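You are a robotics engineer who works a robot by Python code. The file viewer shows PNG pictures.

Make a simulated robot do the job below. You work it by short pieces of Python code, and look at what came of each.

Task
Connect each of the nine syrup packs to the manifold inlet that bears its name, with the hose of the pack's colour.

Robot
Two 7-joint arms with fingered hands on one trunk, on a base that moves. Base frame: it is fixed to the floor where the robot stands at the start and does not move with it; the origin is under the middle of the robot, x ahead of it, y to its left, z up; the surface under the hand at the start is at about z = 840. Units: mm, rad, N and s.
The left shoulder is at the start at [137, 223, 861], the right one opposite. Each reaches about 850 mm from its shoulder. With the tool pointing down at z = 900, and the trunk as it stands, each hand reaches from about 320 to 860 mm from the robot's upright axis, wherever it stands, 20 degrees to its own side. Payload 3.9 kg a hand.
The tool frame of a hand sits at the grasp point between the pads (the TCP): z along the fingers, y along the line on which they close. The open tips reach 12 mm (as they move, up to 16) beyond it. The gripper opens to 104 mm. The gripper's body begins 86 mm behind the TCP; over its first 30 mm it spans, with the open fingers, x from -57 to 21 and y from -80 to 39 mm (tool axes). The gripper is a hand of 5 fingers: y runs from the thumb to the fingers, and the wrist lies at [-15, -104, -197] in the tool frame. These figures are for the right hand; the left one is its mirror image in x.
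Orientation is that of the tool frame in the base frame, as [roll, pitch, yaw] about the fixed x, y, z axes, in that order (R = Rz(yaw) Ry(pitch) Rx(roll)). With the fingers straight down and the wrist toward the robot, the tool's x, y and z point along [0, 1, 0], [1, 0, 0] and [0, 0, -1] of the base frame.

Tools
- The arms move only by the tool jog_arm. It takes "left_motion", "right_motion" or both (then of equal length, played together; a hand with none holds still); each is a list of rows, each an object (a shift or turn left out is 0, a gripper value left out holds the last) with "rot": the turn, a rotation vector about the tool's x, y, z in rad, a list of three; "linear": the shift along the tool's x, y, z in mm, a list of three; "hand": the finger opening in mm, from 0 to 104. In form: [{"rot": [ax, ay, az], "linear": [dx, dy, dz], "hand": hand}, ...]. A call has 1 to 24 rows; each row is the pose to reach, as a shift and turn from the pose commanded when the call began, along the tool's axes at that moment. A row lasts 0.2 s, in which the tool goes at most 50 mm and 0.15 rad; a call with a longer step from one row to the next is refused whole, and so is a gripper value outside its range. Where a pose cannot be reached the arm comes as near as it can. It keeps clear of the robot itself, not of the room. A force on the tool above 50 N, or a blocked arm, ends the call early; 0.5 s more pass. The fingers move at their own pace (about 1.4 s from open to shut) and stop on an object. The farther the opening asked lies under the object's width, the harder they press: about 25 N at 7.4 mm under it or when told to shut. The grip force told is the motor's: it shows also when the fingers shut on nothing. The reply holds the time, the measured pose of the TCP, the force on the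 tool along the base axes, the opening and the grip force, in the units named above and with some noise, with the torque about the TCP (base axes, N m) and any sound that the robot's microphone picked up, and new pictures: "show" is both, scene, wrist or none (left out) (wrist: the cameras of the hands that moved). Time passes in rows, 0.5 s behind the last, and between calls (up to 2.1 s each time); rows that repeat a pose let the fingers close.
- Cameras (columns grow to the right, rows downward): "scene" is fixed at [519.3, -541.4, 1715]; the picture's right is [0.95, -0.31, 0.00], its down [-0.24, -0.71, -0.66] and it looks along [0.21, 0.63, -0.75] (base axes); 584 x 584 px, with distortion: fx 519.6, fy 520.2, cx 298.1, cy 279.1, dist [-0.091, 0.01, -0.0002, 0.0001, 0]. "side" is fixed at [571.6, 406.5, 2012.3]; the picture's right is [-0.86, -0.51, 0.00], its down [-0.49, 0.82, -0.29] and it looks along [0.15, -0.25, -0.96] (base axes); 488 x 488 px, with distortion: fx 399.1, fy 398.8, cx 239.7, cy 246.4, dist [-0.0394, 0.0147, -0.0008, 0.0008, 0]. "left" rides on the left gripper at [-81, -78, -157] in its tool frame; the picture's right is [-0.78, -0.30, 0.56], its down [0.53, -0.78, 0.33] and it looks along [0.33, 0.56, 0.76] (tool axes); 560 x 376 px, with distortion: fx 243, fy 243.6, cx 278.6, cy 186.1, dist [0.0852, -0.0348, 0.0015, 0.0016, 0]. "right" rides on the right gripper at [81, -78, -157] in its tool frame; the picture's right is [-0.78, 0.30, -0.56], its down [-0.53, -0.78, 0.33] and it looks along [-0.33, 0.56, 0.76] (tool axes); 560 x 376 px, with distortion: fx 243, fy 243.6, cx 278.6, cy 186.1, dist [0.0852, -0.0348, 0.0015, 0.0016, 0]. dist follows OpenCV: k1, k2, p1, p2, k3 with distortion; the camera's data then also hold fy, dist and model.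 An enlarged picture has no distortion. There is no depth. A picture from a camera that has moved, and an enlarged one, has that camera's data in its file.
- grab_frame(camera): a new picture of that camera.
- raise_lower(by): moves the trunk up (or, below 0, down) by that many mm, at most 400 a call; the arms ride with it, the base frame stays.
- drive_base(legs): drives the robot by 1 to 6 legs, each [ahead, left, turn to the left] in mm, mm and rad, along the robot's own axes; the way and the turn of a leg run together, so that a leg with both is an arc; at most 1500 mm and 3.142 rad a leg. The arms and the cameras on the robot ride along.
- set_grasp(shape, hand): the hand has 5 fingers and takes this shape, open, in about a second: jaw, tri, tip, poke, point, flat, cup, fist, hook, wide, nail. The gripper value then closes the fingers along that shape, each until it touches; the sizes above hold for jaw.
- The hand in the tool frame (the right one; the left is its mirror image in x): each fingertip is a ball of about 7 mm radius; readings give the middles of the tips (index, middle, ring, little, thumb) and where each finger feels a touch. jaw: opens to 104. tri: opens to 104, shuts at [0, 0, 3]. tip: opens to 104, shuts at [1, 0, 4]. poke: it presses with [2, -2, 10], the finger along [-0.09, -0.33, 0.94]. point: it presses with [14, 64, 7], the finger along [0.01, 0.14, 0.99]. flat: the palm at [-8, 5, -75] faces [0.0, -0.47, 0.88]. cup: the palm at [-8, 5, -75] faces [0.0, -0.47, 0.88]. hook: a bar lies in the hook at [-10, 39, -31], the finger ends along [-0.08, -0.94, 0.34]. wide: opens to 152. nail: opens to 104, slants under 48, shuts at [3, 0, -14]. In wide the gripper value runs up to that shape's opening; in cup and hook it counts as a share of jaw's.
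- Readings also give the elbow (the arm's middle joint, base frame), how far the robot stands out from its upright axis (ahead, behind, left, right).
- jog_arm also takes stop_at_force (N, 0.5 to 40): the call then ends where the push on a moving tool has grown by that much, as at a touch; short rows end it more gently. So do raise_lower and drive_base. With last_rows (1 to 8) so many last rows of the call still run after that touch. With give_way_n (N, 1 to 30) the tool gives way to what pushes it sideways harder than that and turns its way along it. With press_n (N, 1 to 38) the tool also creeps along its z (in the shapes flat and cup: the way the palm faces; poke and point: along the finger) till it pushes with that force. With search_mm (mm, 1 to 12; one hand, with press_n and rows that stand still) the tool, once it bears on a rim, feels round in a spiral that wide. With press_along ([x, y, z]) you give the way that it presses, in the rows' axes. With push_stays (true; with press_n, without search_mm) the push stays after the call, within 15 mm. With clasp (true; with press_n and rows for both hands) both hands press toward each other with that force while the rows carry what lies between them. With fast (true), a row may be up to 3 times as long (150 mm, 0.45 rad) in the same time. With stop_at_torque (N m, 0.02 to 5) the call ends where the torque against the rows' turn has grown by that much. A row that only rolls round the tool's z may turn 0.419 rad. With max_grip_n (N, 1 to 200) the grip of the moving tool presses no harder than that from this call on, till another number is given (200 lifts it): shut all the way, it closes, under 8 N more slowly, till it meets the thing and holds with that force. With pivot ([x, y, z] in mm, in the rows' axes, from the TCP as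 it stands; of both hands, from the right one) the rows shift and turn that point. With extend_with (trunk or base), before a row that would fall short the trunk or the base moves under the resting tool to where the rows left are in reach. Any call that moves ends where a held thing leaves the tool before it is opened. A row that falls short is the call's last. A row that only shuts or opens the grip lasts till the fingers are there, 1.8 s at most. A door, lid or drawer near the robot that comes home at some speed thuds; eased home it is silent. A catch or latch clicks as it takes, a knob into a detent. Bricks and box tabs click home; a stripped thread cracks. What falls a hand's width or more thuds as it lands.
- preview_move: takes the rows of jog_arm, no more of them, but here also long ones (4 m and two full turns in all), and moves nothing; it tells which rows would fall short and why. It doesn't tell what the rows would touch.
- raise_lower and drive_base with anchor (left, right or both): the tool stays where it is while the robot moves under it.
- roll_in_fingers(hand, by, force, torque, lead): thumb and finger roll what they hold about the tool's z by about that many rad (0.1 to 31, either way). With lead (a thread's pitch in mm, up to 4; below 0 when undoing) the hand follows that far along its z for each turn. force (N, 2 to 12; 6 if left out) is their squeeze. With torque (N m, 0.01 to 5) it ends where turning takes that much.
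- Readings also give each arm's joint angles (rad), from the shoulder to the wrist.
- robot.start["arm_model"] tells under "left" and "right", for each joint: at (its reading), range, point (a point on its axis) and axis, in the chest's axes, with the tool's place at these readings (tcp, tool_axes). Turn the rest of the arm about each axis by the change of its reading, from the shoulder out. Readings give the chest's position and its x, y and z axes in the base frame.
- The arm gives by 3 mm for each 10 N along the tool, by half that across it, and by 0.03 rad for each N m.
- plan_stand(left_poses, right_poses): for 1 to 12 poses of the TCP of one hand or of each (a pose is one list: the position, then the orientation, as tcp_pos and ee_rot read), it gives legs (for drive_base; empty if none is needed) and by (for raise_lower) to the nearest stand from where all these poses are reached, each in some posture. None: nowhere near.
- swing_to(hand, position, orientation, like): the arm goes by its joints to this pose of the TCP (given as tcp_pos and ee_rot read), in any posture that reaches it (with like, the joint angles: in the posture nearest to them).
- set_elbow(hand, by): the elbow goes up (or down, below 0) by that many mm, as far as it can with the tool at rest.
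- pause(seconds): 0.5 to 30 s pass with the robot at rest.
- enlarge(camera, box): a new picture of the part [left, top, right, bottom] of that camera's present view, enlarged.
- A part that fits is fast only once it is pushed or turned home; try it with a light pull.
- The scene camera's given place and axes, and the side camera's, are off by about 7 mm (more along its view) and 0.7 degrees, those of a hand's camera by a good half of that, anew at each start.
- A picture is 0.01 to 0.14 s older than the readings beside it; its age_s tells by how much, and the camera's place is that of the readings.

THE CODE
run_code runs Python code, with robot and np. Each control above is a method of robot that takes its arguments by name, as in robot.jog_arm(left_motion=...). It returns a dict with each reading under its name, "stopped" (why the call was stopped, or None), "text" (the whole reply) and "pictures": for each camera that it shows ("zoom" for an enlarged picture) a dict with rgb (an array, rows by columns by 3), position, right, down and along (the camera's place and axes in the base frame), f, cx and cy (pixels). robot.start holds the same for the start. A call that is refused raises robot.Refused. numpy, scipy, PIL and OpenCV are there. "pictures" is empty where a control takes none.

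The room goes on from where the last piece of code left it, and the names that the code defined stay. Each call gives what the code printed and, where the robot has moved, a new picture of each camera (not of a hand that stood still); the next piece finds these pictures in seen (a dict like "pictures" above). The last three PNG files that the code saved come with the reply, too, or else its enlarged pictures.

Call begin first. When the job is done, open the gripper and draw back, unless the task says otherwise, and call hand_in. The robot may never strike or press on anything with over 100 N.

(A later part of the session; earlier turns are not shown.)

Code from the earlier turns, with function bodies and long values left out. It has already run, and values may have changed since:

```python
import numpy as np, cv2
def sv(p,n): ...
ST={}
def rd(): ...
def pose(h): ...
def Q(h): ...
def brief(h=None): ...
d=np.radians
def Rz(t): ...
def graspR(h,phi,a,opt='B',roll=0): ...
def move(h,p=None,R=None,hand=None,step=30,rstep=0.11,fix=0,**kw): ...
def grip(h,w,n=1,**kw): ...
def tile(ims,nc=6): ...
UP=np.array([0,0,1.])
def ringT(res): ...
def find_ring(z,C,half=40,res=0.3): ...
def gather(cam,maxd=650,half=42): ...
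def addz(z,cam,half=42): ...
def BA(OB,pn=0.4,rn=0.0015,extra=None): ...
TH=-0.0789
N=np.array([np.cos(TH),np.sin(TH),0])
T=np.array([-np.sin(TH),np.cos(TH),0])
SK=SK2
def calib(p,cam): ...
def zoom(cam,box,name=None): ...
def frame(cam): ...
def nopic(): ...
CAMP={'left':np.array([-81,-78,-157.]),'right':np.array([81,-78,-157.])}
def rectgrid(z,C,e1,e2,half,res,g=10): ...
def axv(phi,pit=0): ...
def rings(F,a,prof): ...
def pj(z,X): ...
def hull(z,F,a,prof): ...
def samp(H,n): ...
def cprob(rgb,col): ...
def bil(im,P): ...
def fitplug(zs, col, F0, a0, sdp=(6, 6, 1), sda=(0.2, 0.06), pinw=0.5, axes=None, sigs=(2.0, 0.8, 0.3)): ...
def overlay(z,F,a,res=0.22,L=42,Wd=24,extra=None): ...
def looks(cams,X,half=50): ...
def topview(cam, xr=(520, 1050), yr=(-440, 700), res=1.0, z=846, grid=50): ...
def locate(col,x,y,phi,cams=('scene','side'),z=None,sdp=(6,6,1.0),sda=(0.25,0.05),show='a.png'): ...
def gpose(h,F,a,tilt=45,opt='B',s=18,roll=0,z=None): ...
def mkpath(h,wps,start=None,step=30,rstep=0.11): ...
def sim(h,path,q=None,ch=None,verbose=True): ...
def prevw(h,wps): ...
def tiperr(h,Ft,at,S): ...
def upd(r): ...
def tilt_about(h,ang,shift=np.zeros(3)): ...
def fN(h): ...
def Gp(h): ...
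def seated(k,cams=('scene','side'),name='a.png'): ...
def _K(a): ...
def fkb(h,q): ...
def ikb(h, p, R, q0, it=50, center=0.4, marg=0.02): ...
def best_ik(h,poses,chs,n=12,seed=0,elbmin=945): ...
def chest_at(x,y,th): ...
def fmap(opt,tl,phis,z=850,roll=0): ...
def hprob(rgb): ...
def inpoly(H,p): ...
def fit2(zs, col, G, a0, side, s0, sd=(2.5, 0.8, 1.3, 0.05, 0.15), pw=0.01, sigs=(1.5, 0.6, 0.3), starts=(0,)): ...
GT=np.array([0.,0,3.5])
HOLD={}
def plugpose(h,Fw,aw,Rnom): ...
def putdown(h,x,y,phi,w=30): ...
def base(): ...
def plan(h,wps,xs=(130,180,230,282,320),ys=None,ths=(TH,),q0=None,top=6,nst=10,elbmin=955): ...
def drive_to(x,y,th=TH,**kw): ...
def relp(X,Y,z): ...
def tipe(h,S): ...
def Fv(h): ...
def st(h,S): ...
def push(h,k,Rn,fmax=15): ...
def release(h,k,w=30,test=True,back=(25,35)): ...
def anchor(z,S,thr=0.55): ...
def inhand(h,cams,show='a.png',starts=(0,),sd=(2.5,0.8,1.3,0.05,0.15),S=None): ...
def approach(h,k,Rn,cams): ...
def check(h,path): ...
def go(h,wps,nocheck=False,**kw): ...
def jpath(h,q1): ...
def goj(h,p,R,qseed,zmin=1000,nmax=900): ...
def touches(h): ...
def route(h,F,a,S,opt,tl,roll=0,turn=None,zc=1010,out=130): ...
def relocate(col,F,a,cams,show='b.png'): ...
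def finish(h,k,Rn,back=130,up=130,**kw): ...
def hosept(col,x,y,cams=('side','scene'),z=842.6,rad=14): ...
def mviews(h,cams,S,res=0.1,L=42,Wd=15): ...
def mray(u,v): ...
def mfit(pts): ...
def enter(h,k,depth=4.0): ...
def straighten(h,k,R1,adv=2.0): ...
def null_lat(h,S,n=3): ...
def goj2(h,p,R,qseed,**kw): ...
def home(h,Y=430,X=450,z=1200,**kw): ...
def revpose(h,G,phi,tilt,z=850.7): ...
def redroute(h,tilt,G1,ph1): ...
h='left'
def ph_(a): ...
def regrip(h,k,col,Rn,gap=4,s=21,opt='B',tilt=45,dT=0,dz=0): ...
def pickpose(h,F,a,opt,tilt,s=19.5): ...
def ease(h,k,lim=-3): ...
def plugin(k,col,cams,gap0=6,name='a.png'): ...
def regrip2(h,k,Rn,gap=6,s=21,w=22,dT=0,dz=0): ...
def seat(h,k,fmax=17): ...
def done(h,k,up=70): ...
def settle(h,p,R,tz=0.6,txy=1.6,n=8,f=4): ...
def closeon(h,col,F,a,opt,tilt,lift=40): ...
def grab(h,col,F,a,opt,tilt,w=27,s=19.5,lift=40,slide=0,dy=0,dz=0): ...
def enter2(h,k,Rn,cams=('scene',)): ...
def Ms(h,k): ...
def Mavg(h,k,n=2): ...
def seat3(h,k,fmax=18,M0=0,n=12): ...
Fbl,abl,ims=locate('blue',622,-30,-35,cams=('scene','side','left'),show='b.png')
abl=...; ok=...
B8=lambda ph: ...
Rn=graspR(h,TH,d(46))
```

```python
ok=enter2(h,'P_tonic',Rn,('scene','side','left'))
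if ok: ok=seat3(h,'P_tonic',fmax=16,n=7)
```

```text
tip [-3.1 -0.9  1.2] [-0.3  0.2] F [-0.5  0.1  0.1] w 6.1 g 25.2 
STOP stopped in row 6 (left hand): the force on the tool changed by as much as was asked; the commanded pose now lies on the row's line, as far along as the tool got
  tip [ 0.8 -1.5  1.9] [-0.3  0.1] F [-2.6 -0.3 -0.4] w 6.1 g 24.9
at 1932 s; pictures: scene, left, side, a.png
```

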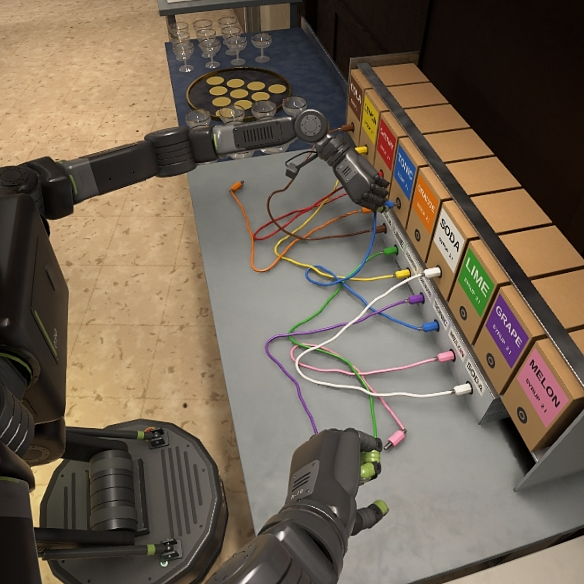

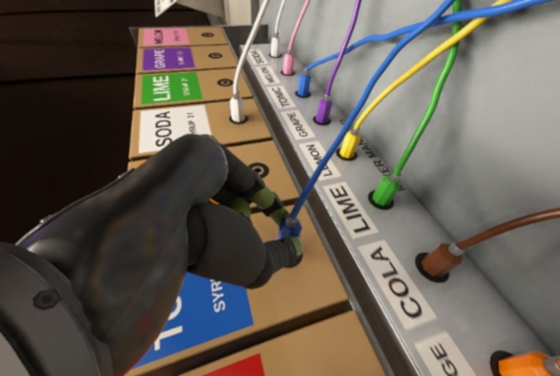

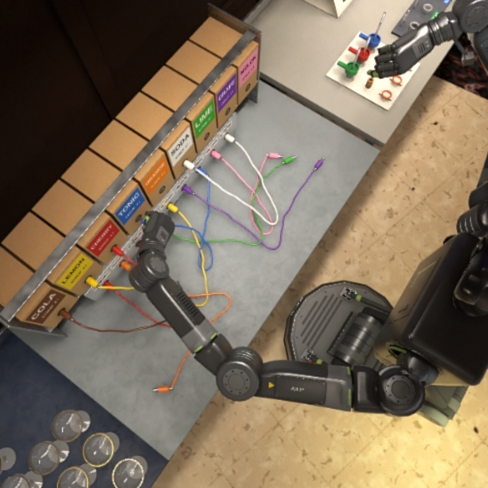

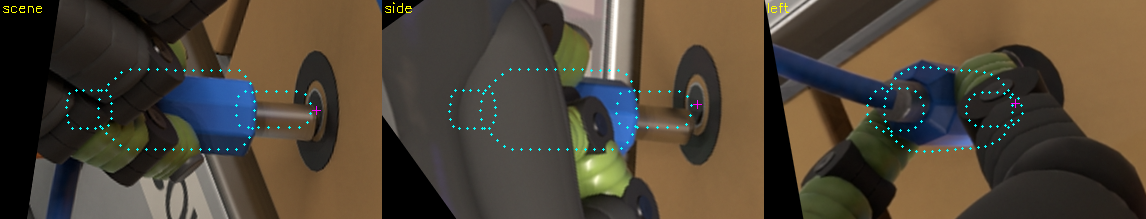

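```python
S=SK['P_tonic']; p,R=pose(h); move(h,p-N*6,R); 
ims=inhand(h,('left','scene','side'),sd=(2,1.5,1.5,0.12,0.08),S=S,show='b.png'); st(h,S); print(touches(h), ST['left_fingertips'])
move(h,*plugpose(h,S-N*20,N,Rn),stop_at_force=4,fix=1)
ims=inhand(h,('left','scene','side'),sd=(2,1.5,1.5,0.12,0.08),S=S); st(h,S)
```

```text
anchor [('left', None), ('scene', 0.2), ('side', 0.5)]
inhand s 21.8 off [-2.8 -1.4  2.4] tilt 48.2 yaw -0.7 tip [21.7 -1.9 33.4] [-0.1   0.16  0.11]
  tip [-5.8 -4.1  2.2] [-3.6  1. ] F [-0.1 -0.2 -0.3] w 6.1 g 24.9 
[[-1.3, 7.0, 4.4], [0.2, -9.7, 2.6]] [[-1.5, 11.1, 4.8], [7.5, -2.2, -59.1], [26.4, -5.2, -64.6], [36.3, -6.0, -70.2], [-0.1, -13.9, 2.3]]
anchor [('left', 1.1), ('scene', 0.1), ('side', 0.3)]
inhand s 23.3 off [-1.  -0.5  1.1] tilt 47.0 yaw 11.2 tip [24.7  7.  32. ] [-0.18 -0.    0.16]
  tip [-3.8 -9.6  3.3] [-12.2   1.6] F [ 0.1 -0.5 -0.4] w 5.8 g 25.1
at 1935 s; pictures: scene, left, side, b.png, a.png
```

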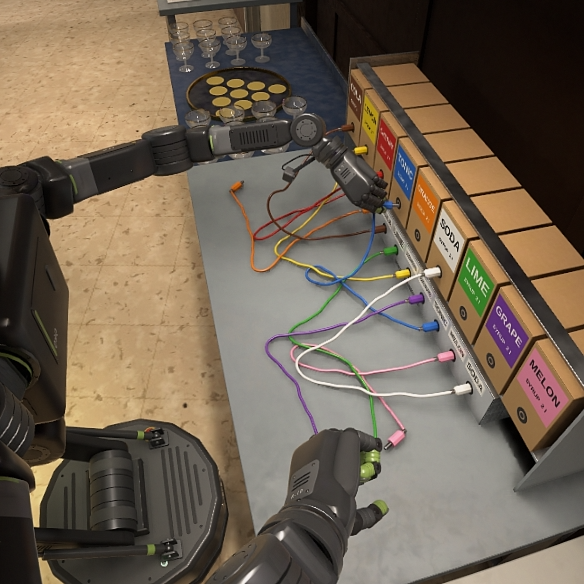

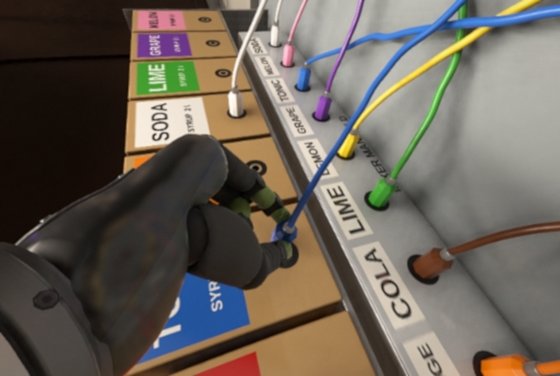

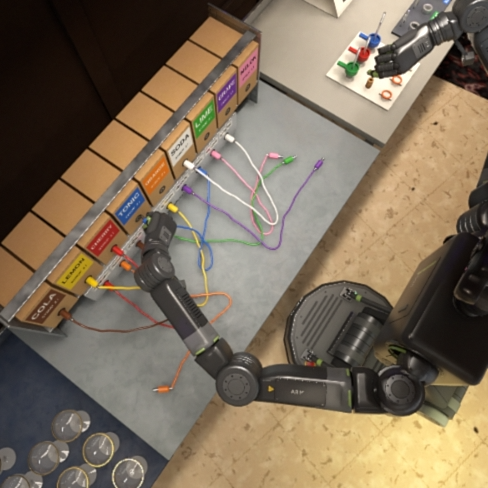

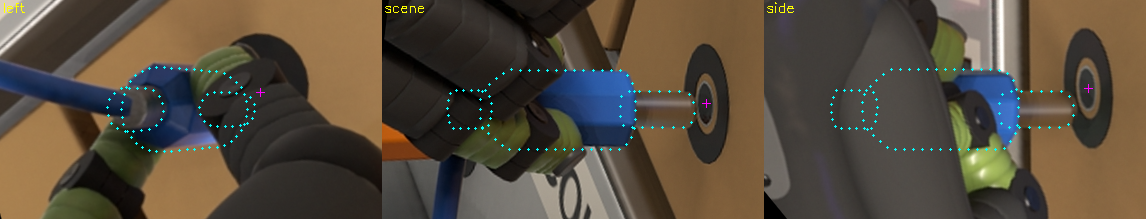

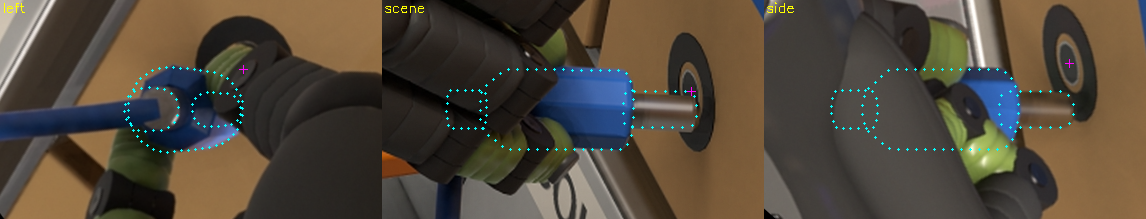

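```python
for i in range(3):
    e=tipe(h,S)[0]; p,R=pose(h)
    move(h,p-T*e[1]-UP*e[2]+N*(-6-e[0]),R,step=2,stop_at_force=4)
    ims=inhand(h,('left','scene','side'),sd=(2,1.5,1.5,0.15,0.08),S=S); st(h,S); print(touches(h))
    if np.hypot(*tipe(h,S)[0][1:])<1.0: break
```

```text
anchor [('left', None), ('scene', 0.2), ('side', 0.3)]
inhand s 20.0 off [-1.6  0.2  1.5] tilt 48.0 yaw 0.7 tip [21.7  0.6 31. ] [-0.07  0.15  0.03]
  tip [-6.8  7.2 -3. ] [-1.6  0.6] F [-0.7 -0.1 -0.1] w 5.7 g 25.4 
[[-0.6, 7.4, 3.8], [0.5, -9.0, 2.6]]
anchor [('left', None), ('scene', 0.2), ('side', 0.5)]
inhand s 22.0 off [-1.7 -0.6  1.6] tilt 48.0 yaw 5.0 tip [23.   2.6 32.4] [-0.16  0.16  0.15]
  tip [-6.3 -2.8  0.6] [-5.9  0.6] F [ 0.1 -0.1  0.5] w 5.6 g 24.7 
[[0.0, 7.5, 4.1], [1.2, -8.4, 2.9]]
anchor [('left', None), ('scene', 0.2), ('side', 0.5)]
inhand s 19.7 off [-2.7 -1.   2.4] tilt 48.1 yaw 0.3 tip [20.5 -0.9 31.8] [-0.1   0.15  0.05]
  tip [-7.   2.9 -0.9] [-1.2  0.5] F [ 0.3  0.  -0.3] w 5.8 g 25.2 
[[-0.7, 8.0, 4.8], [-2.7, -9.1, 3.5]]
at 1940 s; pictures: scene, left, side, a.png
```

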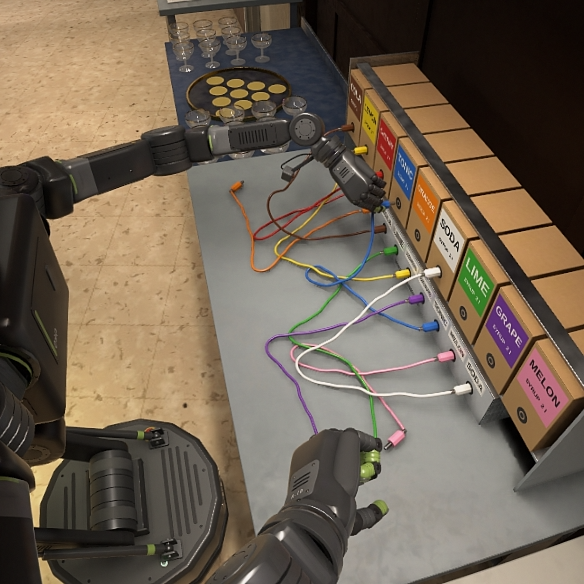

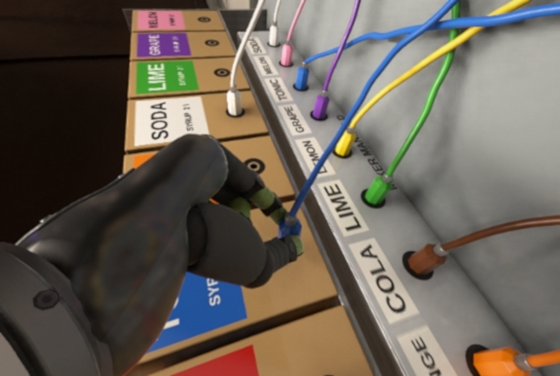

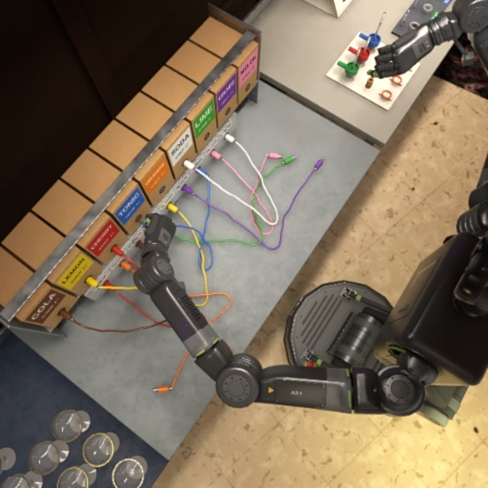

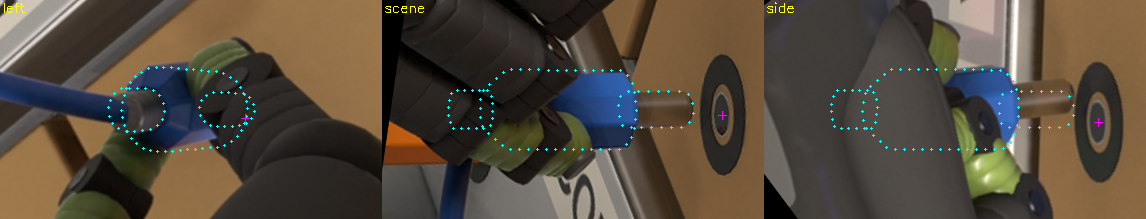

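```python
def tipsx(n=6):
    o=[]
    for i in range(n):
        rd(); ft=np.array(ST[h+'_fingertips']); o.append([ft[0,0],ft[4,0],ft[0,1],ft[4,1],ST[h+'_gripper_width'],ST[h+'_grasp_force']])
    print(np.array(o).T.round(1))
tipsx()
grip(h,0,2,max_grip_n=17)
tipsx()
ims=inhand(h,('left','scene','side'),sd=(2,1.5,1.5,0.15,0.08),S=S); st(h,S)
```

```text
[[ -0.4  -0.4  -0.4  -0.4  -0.4  -0.4]
 [ -2.1  -0.5   1.3   2.1   2.1   2.7]
 [ 10.7  10.7  10.7  10.7  10.7  10.7]
 [-14.7 -14.1 -12.8 -12.9 -12.9 -13.3]
 [  5.8   6.    6.    6.    6.    6. ]
 [ 24.7  25.3  24.9  25.2  25.3  25.6]]
[[ -1.9  -2.2  -2.2  -1.9  -1.9  -1.9]
 [  1.    1.    1.    1.   -0.1  -0.1]
 [ 11.   11.8  11.8  11.   11.   11. ]
 [-14.3 -14.3 -14.3 -14.3 -13.9 -13.9]
 [  7.1   7.5   7.5   7.2   6.5   6.5]
 [ 17.   16.6  17.   17.1  17.3  17.1]]
anchor [('left', None), ('scene', 0.2), ('side', 0.3)]
inhand s 20.6 off [-3.2 -1.   2.8] tilt 49.2 yaw 1.1 tip [20.1 -0.2 33.3] [-0.14  0.11  0.14]
  tip [-6.1  2.3 -2.2] [-2.1 -0.5] F [ 0.1 -0.4 -0.4] w 6.5 g 17.3
at 1947 s; pictures: scene, side, a.png
```

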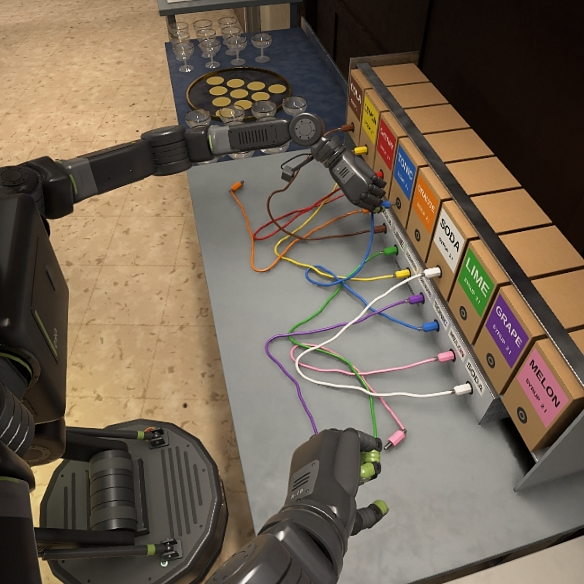

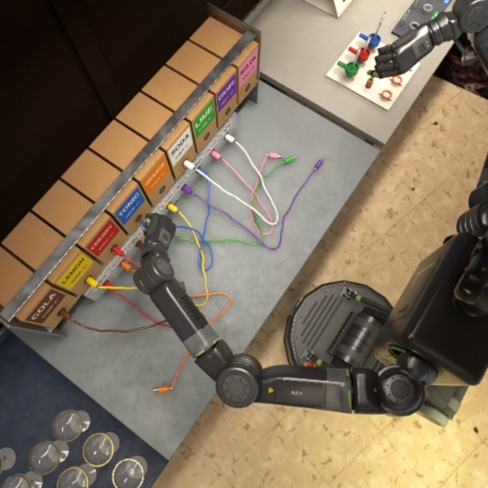

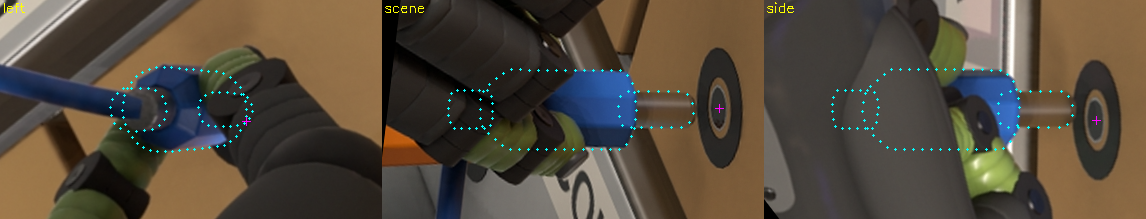

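```python
def vis_enter(h,k,cams,tries=4):
    S=SK[k]
    for t in range(tries):
        for i in range(4):
            e=tipe(h,S)[0]; p,R=pose(h)
            move(h,p-T*e[1]-UP*e[2]+N*(-3.5-e[0]),R,step=2,stop_at_force=4)
            ims=inhand(h,cams,sd=(2,1.5,1.5,0.15,0.08),S=S); st(h,S)
            if np.hypot(*tipe(h,S)[0][1:])<1.3: break
        e=tipe(h,S)[0]; p,R=pose(h)
        r=move(h,p+N*(8.5-e[0])-T*e[1]*0.7-UP*e[2]*0.7,R,step=1.5,stop_at_force=6); rd(); st(h,S)
        if tipe(h,S)[0][0]>3.5: return True
        p,R=pose(h); move(h,p-N*5,R); inhand(h,cams,sd=(2,1.5,1.5,0.15,0.08),S=S)
    return False
ok=vis_enter(h,'P_tonic',('left','scene','side'),tries=2)
if ok: F2,a2=plugin('P_tonic','blue',('scene','side','right'),gap0=8,name='b.png')
```

```text
anchor [('left', None), ('scene', 0.2), ('side', 0.4)]
inhand s 20.6 off [-2.8 -0.4  2.3] tilt 50.7 yaw 1.0 tip [19.7  0.2 33.3] [-0.11  0.13  0.1 ]
  tip [-3.5  0.2 -0.6] [-1.9 -2.1] F [-0.1 -0.  -0.3] w 6.5 g 17.4 
STOP stopped in row 7 (left hand): the force on the tool changed by as much as was asked; the commanded pose now lies on the row's line, as far along as the tool got
  tip [-0.4  0.7  0.2] [-1.9 -2.3] F [-3.3 -0.4 -0.3] w 7.0 g 16.9 
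anchor [('left', None), ('scene', 0.2), ('side', 0.4)]
inhand s 21.0 off [-2.7 -0.7  2.3] tilt 49.8 yaw 0.5 tip [20.5 -0.4 33.3] [-0.09  0.15  0.04]
anchor [('left', None), ('scene', 0.1), ('side', 0.4)]
inhand s 21.6 off [-2.  -1.9  2. ] tilt 47.7 yaw 4.2 tip [22.5  0.8 32.5] [-0.14  0.15  0.08]
  tip [-2.7 -2.8  1.1] [-5.1  1. ] F [-0.1  0.  -0.4] w 6.6 g 17.1 
anchor [('left', None), ('scene', 0.2), ('side', 0.3)]
inhand s 18.5 off [-2.4 -1.1  2.3] tilt 47.6 yaw 5.9 tip [20.1  2.3 30.5] [-0.1   0.15  0.05]
  tip [-4.5 -0.6  1. ] [-6.7  1. ] F [-0.1 -0.2 -0.3] w 7.3 g 16.6 
  tip [ 5.2 -2.3  1.2] [-6.9  1. ] F [-2.8 -0.7  0.3] w 7.3 g 17.5 
F-S -8.2 0.4 0.3 yaw,pitch [-0.9 -1.1] [0.036 0.039 0.127]
at 1958 s; pictures: scene, left, side, a.png, b.png
```

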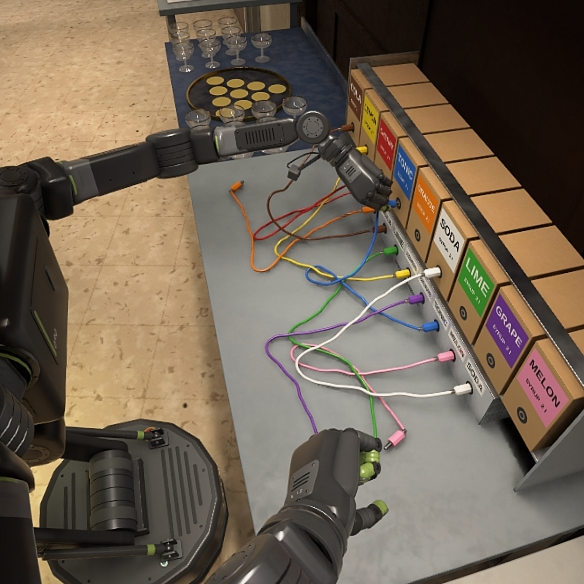

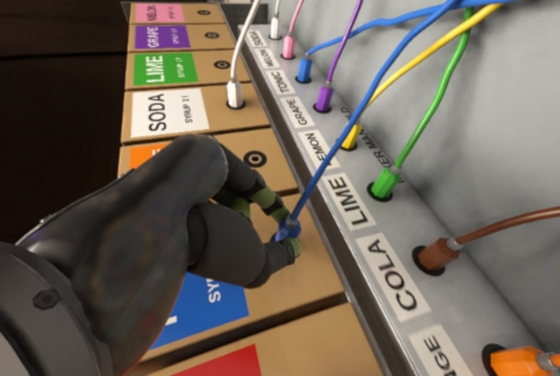

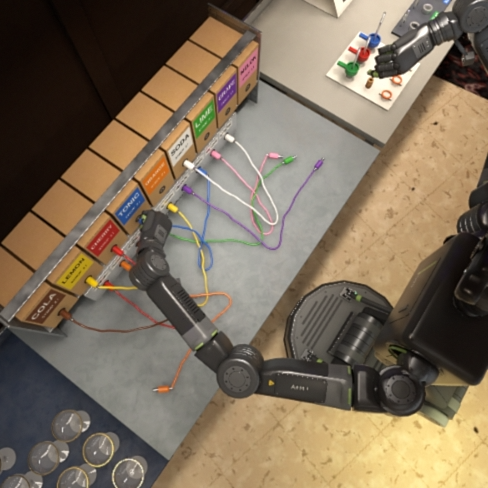

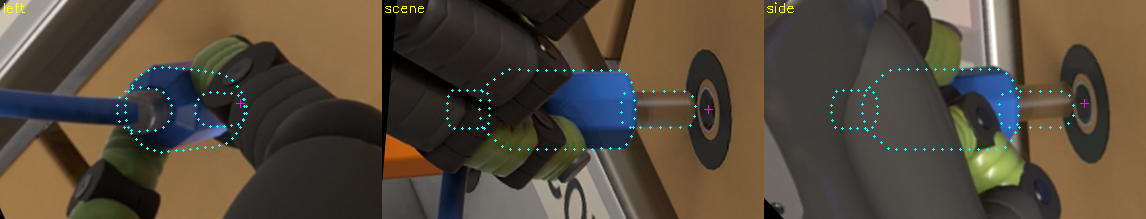

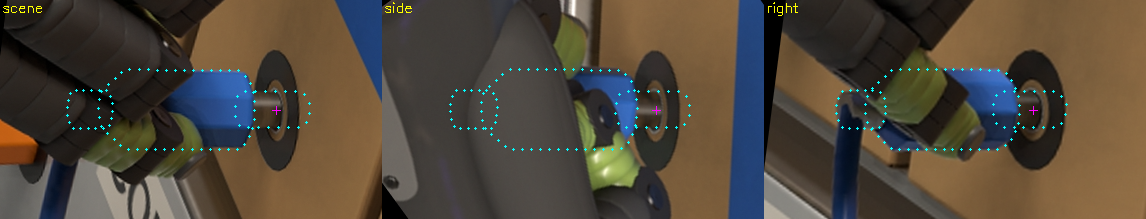

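```python
grip(h,0,2,max_grip_n=200); p,R=pose(h); H=HOLD[h]; H['Ft']=R.T@(F2-p); H['at']=R.T@N
ok=seat3(h,'P_tonic',fmax=15,n=7)
```

```text
M [-13. -22.]  tip [ 9.6  0.4 -0.6] [-0.1 -0.2] F [-5.7 -1.7  0.5] w 6.3 g 25.2 
  M [-23.  15.]  tip [ 8.9  0.3 -0.8] [ 0.1 -0.1] F [-7.5 -1.3  0.8] w 6.2 g 24.8 
  M [-23.  25.]  tip [12.1 -0.1 -0.3] [ 0.1 -0.1] F [-12.   -0.7   3.1] w 6.3 g 25.2 
  M [-43.  27.]  tip [13.8  0.2 -1.4] [ 0.1 -0.1] F [-9.2 -0.   0.7] w 6.2 g 25.1 snap
  M [-3. 22.]  tip [15.   0.7 -1.6] [ 0.2 -0.1] F [-8.8 -0.5  0.8] w 6.3 g 24.7 
  M [ 5. 24.]  tip [15.   0.3 -0.3] [ 0.  -0.2] F [-14.   -0.7   0.6] w 6.3 g 25.2 
snap True
at 1971 s; pictures: scene, left, side
```

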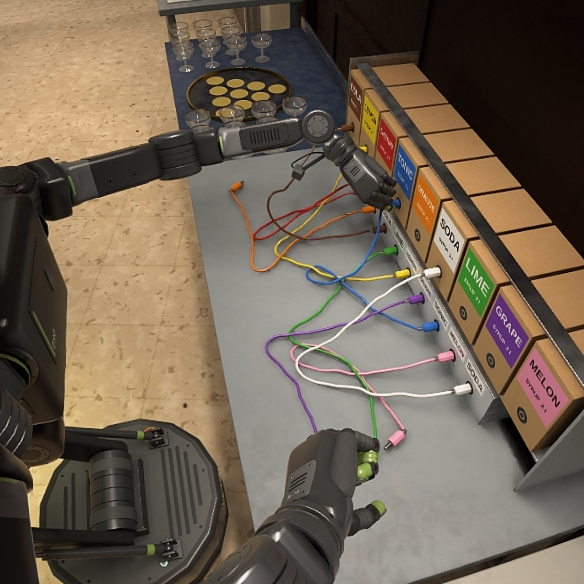

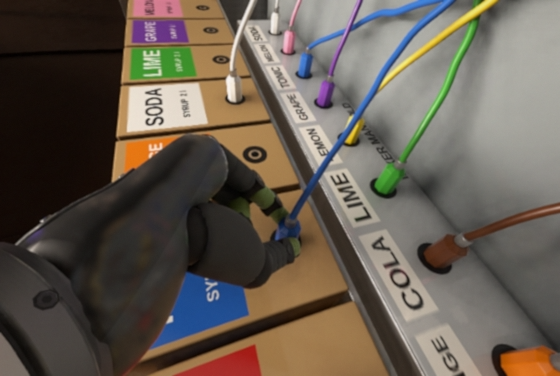

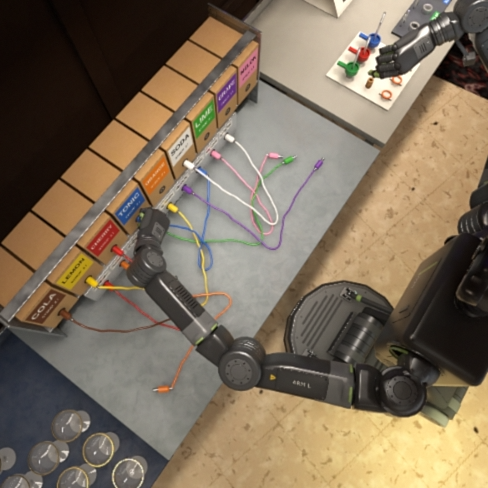

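```python
done(h,'P_tonic')
home('left',Y=400,X=420,z=1150)
drive_to(235,-10)
seated('P_tonic',name='c.png')
Fo,ao,ims=locate('orange',723,566,35,show=None)
Fo[2]=847.8; ao=axv(d(ph_(ao)))
b=base(); one=dict(xs=(b[0],),ys=(b[1],),ths=(b[2],),top=1)
pg,Rg=pickpose(h,Fo,ao,'B',47,20)
plan(h,[(pg+UP*250,Rg)]+route(h,Fo,ao,SK['P_orange'],'B',47),q0=Q(h),**one)
go(h,[(pg+UP*250,Rg)]); grip(h,25)
go(h,[(pg+UP*45,Rg)],stop_at_force=5,fix=1)
F2,a2=relocate('orange',Fo,ao,('left','scene','side')); brief(h); print(pg+Rg@CAMP[h])
```

```text
SHORT left [4.717 0.005]
pull test
  tip [14.  -0.  -1.7] [ 0.4 -0. ] F [4.  0.7 0.9] w 6.1 g 25.1 
jpath min z 1097 max N 793
left q [ 1.35  1.64 -0.81  1.85  2.22 -1.18 -1.57]
base [235.3    -8.1    -0.072] None
orange F [736.617 575.885 847.178] C [723.555 566.648 846.91 ] phi 35.3 pit 1.0 [0.634 0.533]
[235.3   -8.1   -0.07] m 0.38 [ 1.26  1.78 -0.89  1.62  1.92 -0.9  -1.34] -> [ 1.48  0.52 -1.12  0.97  1.7  -0.88 -1.61]
orange moved [ 0.3  0.2 -1.7] C [723.9 566.8 846.1] phi 35.6 pit 1.7 [0.08 0.06 0.08]
left p [717.0, 563.4, 896.5] rot [-3.139, -0.825, 0.615] F [-0.4, -0.3, 0.4] w 27.0 g 0.0 q [1.243, 1.735, -1.59, 1.644, 2.396, -0.253, -1.955] elb [272.0, 543.1, 1163.4]
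[534.309 528.35  900.521]
at 1999 s; pictures: scene, right, left, side, c.png, b.png
```

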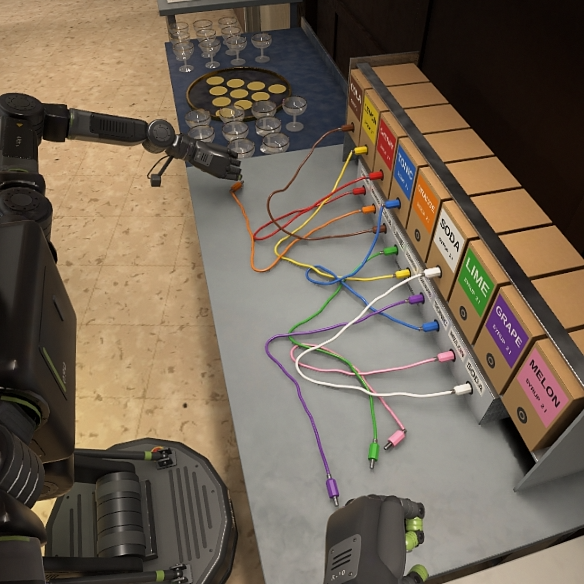

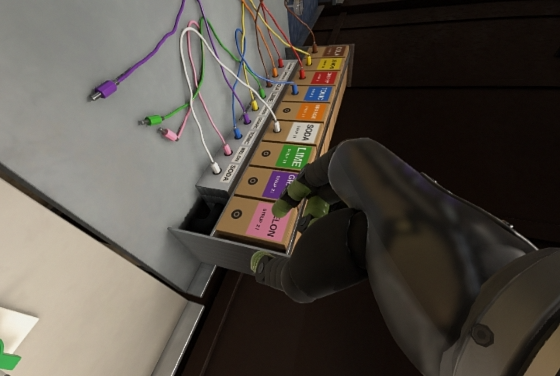

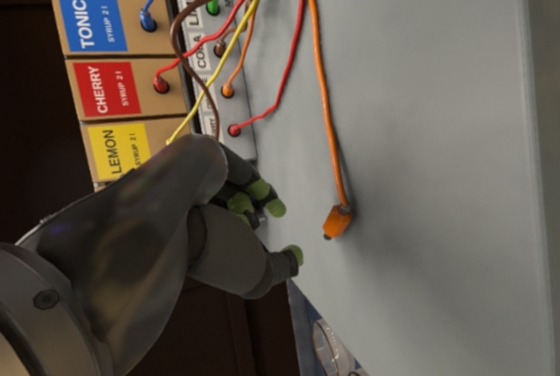

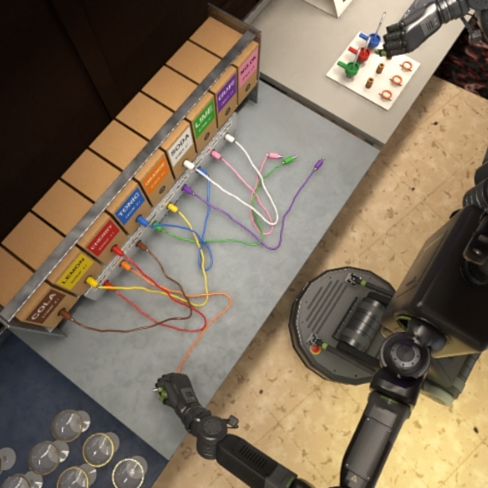

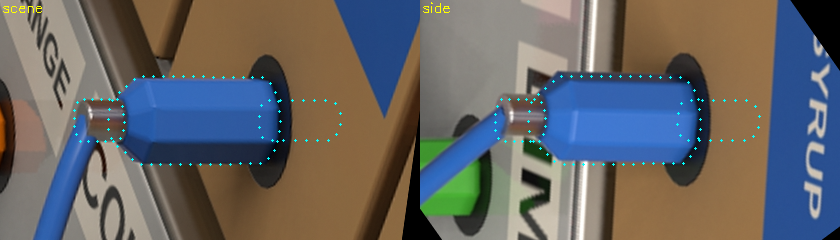

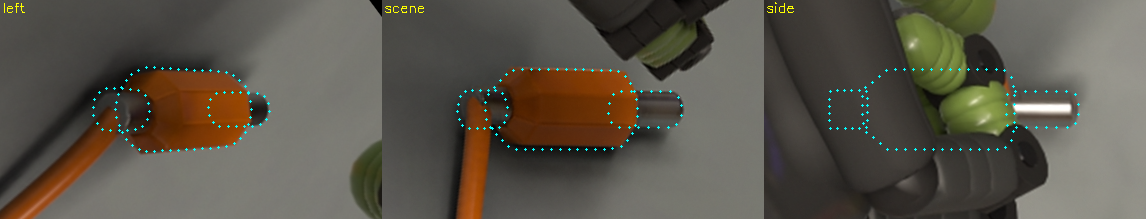

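```python
ok=grab(h,'orange',Fo,ao,'B',47,w=25,s=19.5,lift=35,dz=-0.3)
if ok:
    tipsx(3)
    go(h,[((730,500,980),B8(25)),((760,370,1060),B8(10)),((810,220,1070),B8(0)),((880,115,1010),B8(-4.5))],stop_at_force=4)
    ims=inhand(h,('left','scene','side'),starts=(-0.25,-0.12,0,0.12),sd=(2.5,1,1.5,0.06,0.3),show='b.png')
    ims=approach(h,'P_orange',Rn,('left','scene','side'))
```

```text
at grasp [-1.  -0.  -0.2] [0.1, 0.1, -0.8] []
closed w 11.5 g 25.0 F [-0.6, -0.3, 0.5] [[-1.5, 8.3, 3.2], [1.0, -8.7, 1.9]]
lifted w 11.5 g 25.4 F [1.0, 0.1, -0.7] [[-1.3, 8.9, 4.4], [-0.3, -9.2, 2.5]]
[[ -0.6  -0.6  -0.6]
 [ -0.2  -0.2  -4.1]
 [ 12.5  12.5  12.5]
 [-12.7 -12.7 -12.7]
 [ 11.5  11.5  11.5]
 [ 24.7  24.7  24.7]]
SHORT left [4.121 0.007]
inhand s 18.2 off [-6.1 -1.3  5.7] tilt 47.6 yaw 1.4 tip [16.2 -0.4 33.6] [-0.16  0.17  0.2 ]
anchor [('left', None), ('scene', 0.2), ('side', 0.3)]
inhand s 17.2 off [-6.2 -1.4  6.3] tilt 45.0 yaw 1.3 tip [16.5 -0.6 32.5] [-0.13  0.24  0.15]
anchor [('left', None), ('scene', 0.1), ('side', 0.3)]
inhand s 19.0 off [-6.4 -1.1  6.4] tilt 45.2 yaw 1.8 tip [17.6 -0.  34. ] [-0.11  0.13  0.04]
  tip [-6.  -0.6 -1.5] [-0.7 -0. ] F [0.1 0.4 0.2] w 10.6 g 11.8
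at 2042 s; pictures: scene, left, side, b.png, a.png
```

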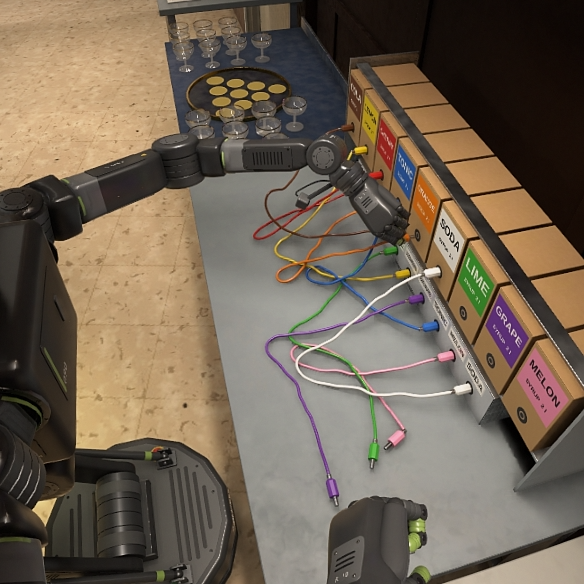

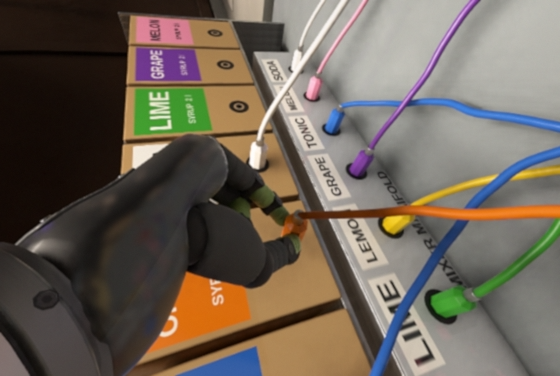

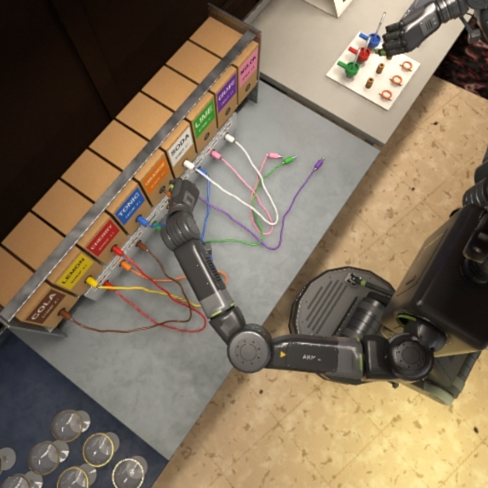

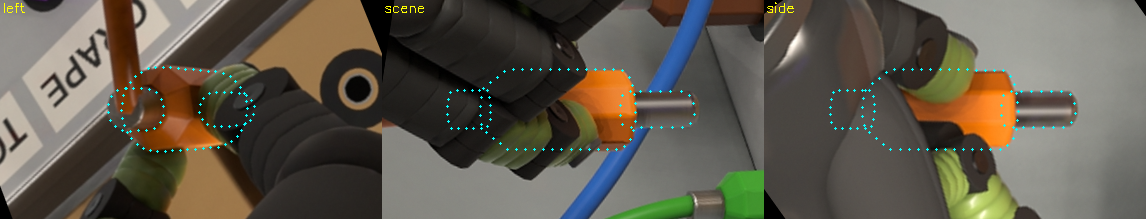

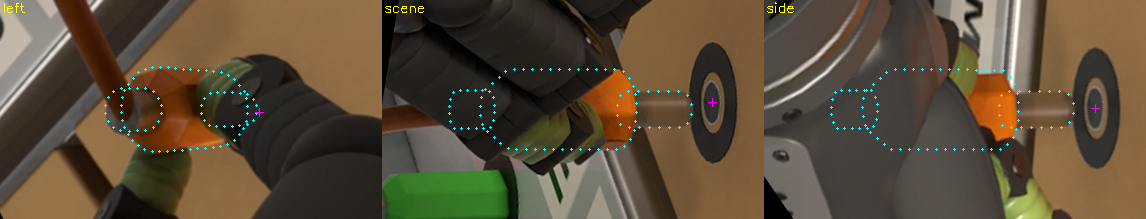

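```python
S=SK['P_orange']
ok=vis_enter(h,'P_orange',('left','scene','side'),tries=2)
if ok: F2,a2=plugin('P_orange','orange',('scene','side','right'),gap0=8,name='b.png')
```

```text
anchor [('left', None), ('scene', 0.3), ('side', 0.3)]
inhand s 16.9 off [-7.  -0.6  7.4] tilt 43.5 yaw 1.3 tip [16.1  0.1 32.9] [-0.15  0.11  0.03]
  tip [-4.2  1.   0.4] [-0.1  1.6] F [-0.1 -0.1 -0.4] w 10.6 g 10.9 
  tip [ 9.4 -0.5  1.2] [-0.3  1.6] F [-3.3 -0.4  0.3] w 8.4 g 24.8 
F-S -7.8 -0.4 0.9 yaw,pitch [ 0.7 -2.4] [-0.017  0.011  0.131]
at 2046 s; pictures: scene, left, side, a.png, b.png
```

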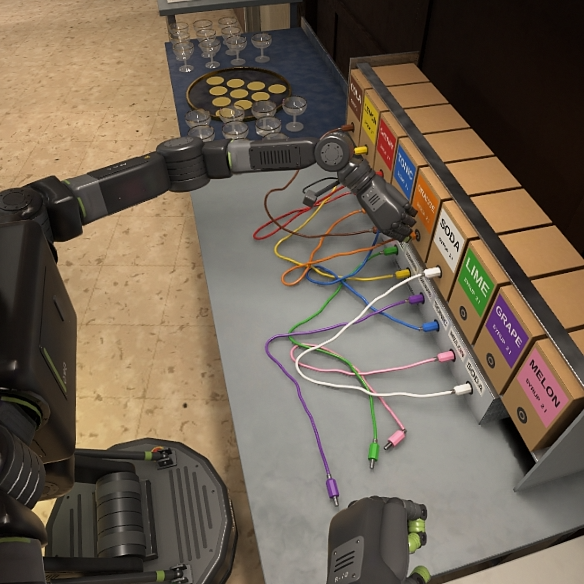

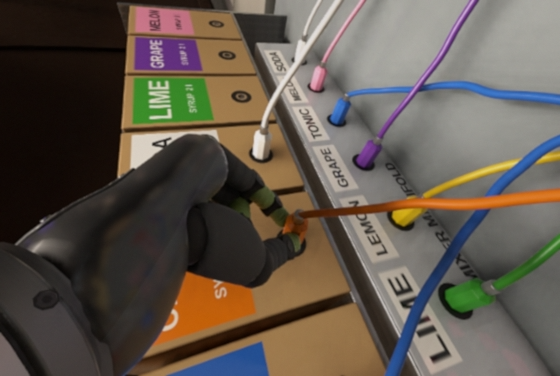

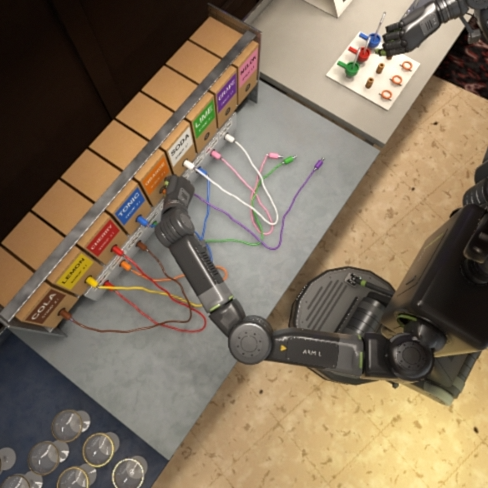

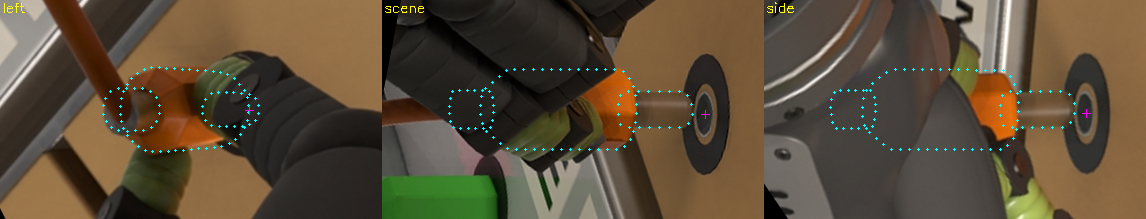

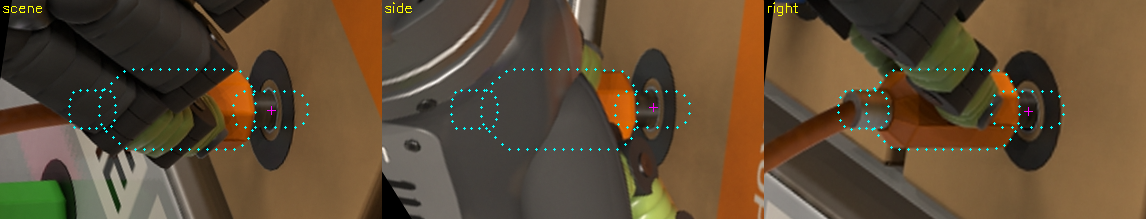

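```python
regrip2(h,'P_orange',graspR(h,TH,d(46)),gap=7.8,s=21)
if ST[h+'_gripper_width']>5: ok=seat3(h,'P_orange',fmax=16,n=8)
```

```text
err [-0.4 -0.1  0.4] [0.107 0.039 0.07 ] []
  tip [ 7.2 -0.2 -0.2] [ 0. -0.] F [0.5 0.1 0.4] w 9.7 g 25.3 
[[-0.8, 8.0, 3.4], [0.2, -9.0, 1.5]]
  M [-9. -5.]  tip [ 9.7 -0.9 -0.6] [-0.1 -0. ] F [-5.3  1.2  1.1] w 9.8 g 24.6 
  M [49. 19.]  tip [10.1 -1.1 -0.2] [-0.1  0.1] F [-8.1  0.6  0. ] w 9.8 g 24.3 
  M [ 15. -24.]  tip [12.1 -1.1  2. ] [-0.2 -0.1] F [-9.2  1.1 -1.1] w 9.8 g 25.2 
  M [-24. -38.]  tip [13.5 -0.8  1.5] [-0.2 -0.1] F [-12.7   1.2   0. ] w 10.1 g 25.4 
  M [ -1. -46.]  tip [16.7 -1.2  1.5] [-0.4  0.1] F [-10.   -1.    0.3] w 10.0 g 25.0 snap
  M [-23.  19.]  tip [16.9 -0.6  1.6] [-0.1  0.1] F [-11.4   0.7   0.4] w 10.0 g 25.0 
  M [ 20. -17.]  tip [17.4 -0.8  1.6] [-0.3  0.1] F [-14.2   0.1   1.4] w 10.5 g 24.9 
snap True
at 2067 s; pictures: scene, left, side
```

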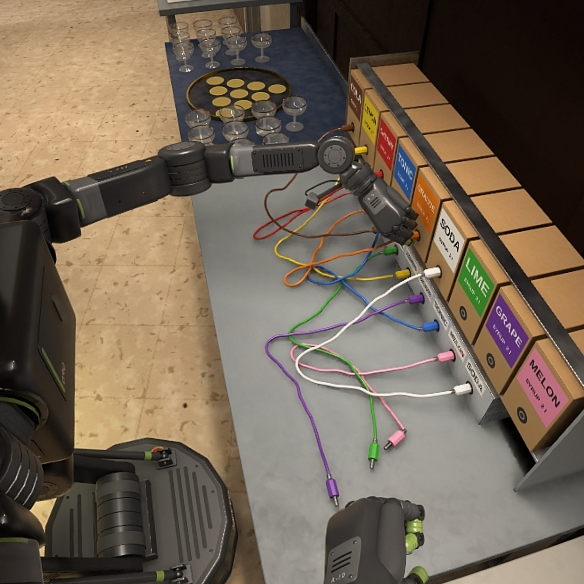

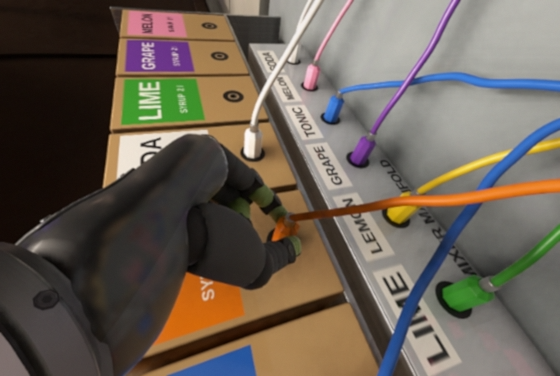

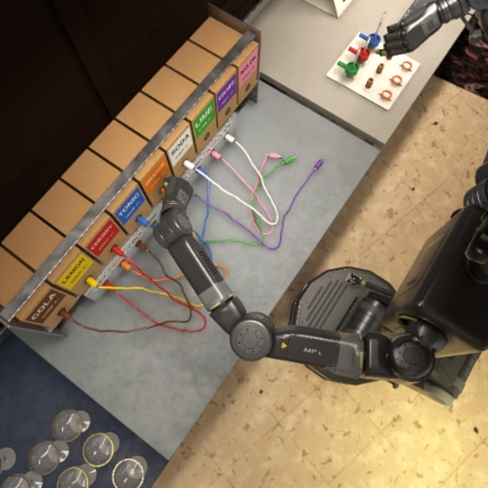

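```python
done(h,'P_orange')
home('left',Y=450,X=400,z=1170)
seated('P_orange',name='c.png')
sv(topview('side',(540,1050),(-440,400),0.75),'a.png')
Fg,ag,im1=locate('green',768,-237,-124,show=None)
Fp,ap,im2=locate('pink',818,-227,-160,show=None)
Fv_,av,im3=locate('purple',673,-272,-90,show=None)
sv(tile(im1+im2+im3,2),'b.png')
YR=np.arange(-600,201,50); XS=(130,180,230,282,320)
def okc(x,y): return np.hypot(x-548,y+400)>=345
for nm,F,a,k in (('green',Fg,ag,'P_lime'),('pink',Fp,ap,'P_melon'),('purple',Fv_,av,'P_grape')):
    print(nm,'left A'); plan('left',route('left',F,a,SK[k],'A',36,25),ys=YR,xs=(130,180,200),top=2)
    print(nm,'left B'); plan('left',route('left',F,a,SK[k],'B',47),ys=YR,xs=(130,180,200),top=2)
```

```text
pull test
  tip [15.6  0.4  0.4] [-0.   0.2] F [ 3.2 -1.4 -0.2] w 9.9 g 25.0 
jpath min z 1099 max N 795
left q [ 1.59  1.66 -0.96  1.71  2.26 -1.36 -1.65]
green F [ 760.593 -247.352  846.704] C [ 769.06  -233.778  846.53 ] phi -122.0 pit 0.6 [0.486 0.764]
pink F [ 803.717 -230.071  847.072] C [ 818.555 -224.085  847.194] phi -158.0 pit -0.4 [0.702 0.855]
purple F [ 674.027 -285.931  847.164] C [ 676.291 -270.106  846.493] phi -98.1 pit 2.4 [0.527 0.531]
green left A
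[ 180.   -350.     -0.08] m 0.45 [ 1.3   0.78 -1.17  1.27  1.92 -1.    0.  ] -> [ 1.7   0.4  -1.45  0.64  1.08 -1.28  2.17]
[ 200.   -450.     -0.08] m 0.55 [ 1.44  0.99 -1.43  1.25  2.24 -1.01 -0.26] -> [ 1.7   0.62 -1.48  0.75  1.16 -1.23  2.07]
[235.3   -7.9   -0.07] m -0.09 [ 1.58  0.1  -1.67  1.16 -1.48  0.58 -2.4 ] -> [ 1.74 -0.38 -1.78  0.05 -1.8   1.34 -0.71]
green left B
[ 200.   -200.     -0.08] m -0.29 [ 1.72 -0.08 -2.55  0.38 -0.02  1.99 -0.37] -> [ 1.76  0.46 -1.8   0.83 -0.75  0.67  1.3 ]
[ 200.   -350.     -0.08] m -0.27 [ 1.86  0.1  -2.55  0.58  0.11  1.99 -0.69] -> [ 1.72  0.62 -1.73  0.64 -0.6   0.93  0.99]
[235.3   -7.9   -0.07] m -0.41 [ 1.45 -0.33 -0.84  0.34  1.62 -1.99 -2.98] -> [ 1.64  0.13 -1.49  0.83  1.67 -0.64 -1.24]
pink left A
[ 200.   -250.     -0.08] m -0.12 [ 1.43  0.19 -0.93  0.45  1.8  -1.6  -0.67] -> [ 1.73 -0.37 -1.44  0.05  0.98 -1.32  2.38]
[ 200.   -300.     -0.08] m -0.11 [ 1.46  0.28 -1.07  0.45  1.96 -1.63 -0.73] -> [ 1.71 -0.14 -1.47  0.4   1.01 -1.39  2.47]
[235.3   -7.9   -0.07] m -0.75 [ 1.51 -0.36 -0.73  0.05  1.52 -1.36 -0.63] -> [ 1.67 -0.38 -1.4   0.44  0.87 -1.42  2.89]
pink left B
[ 200.   -400.     -0.08] m -0.45 [ 1.81 -0.1   2.55  0.43 -0.14  1.99 -1.47] -> [ 1.98 -0.3   2.29  0.97  1.99  1.16  0.43]
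[ 200.   -300.     -0.08] m -0.50 [ 1.83 -0.23  2.55  0.43  0.01  1.99 -1.32] -> [ 2.01 -0.38  2.51  0.88  1.85  0.93  0.54]
[235.3   -7.9   -0.07] m -0.88 [ 1.67 -0.27 -1.45  0.54  2.07 -1.99 -2.98] -> [ 1.69 -0.38 -1.73  0.34  1.83 -0.49 -1.16]
purple left A
[ 180.   -400.     -0.08] m 0.48 [ 1.62  1.17 -1.74  2.   -1.83  0.54 -2.05] -> [ 1.76  0.35 -1.66  0.72 -1.92  1.27 -0.81]
[ 200.   -450.     -0.08] m 0.46 [ 1.64  1.33 -1.77  2.03 -1.64  0.52 -2.29] -> [ 1.77  0.53 -1.64  0.92 -1.95  1.28 -0.79]
[235.3   -7.9   -0.07] m -0.25 [ 1.18 -0.01 -1.27  1.64  0.5  -1.23  1.66] -> [ 1.77 -0.38 -1.81  0.39  1.32 -1.33  2.73]
purple left B
[ 200.   -250.     -0.08] m 0.30 [ 1.64  0.35 -1.81  1.03 -0.48  1.62  0.23] -> [ 1.74  0.39 -1.73  0.88 -0.94  0.62  1.49]
[ 200.   -200.     -0.08] m 0.25 [ 1.57  0.24 -1.66  0.94 -0.59  1.63  0.31] -> [ 1.74  0.28 -1.73  0.81 -0.99  0.6   1.57]
[235.3   -7.9   -0.07] m -0.26 [ 1.51 -0.38 -1.49  0.31  2.38 -1.67 -2.8 ] -> [ 1.66 -0.27 -1.48  0.34  1.78 -0.64 -1.4 ]
at 2080 s; pictures: scene, left, side, c.png, a.png, b.png
```

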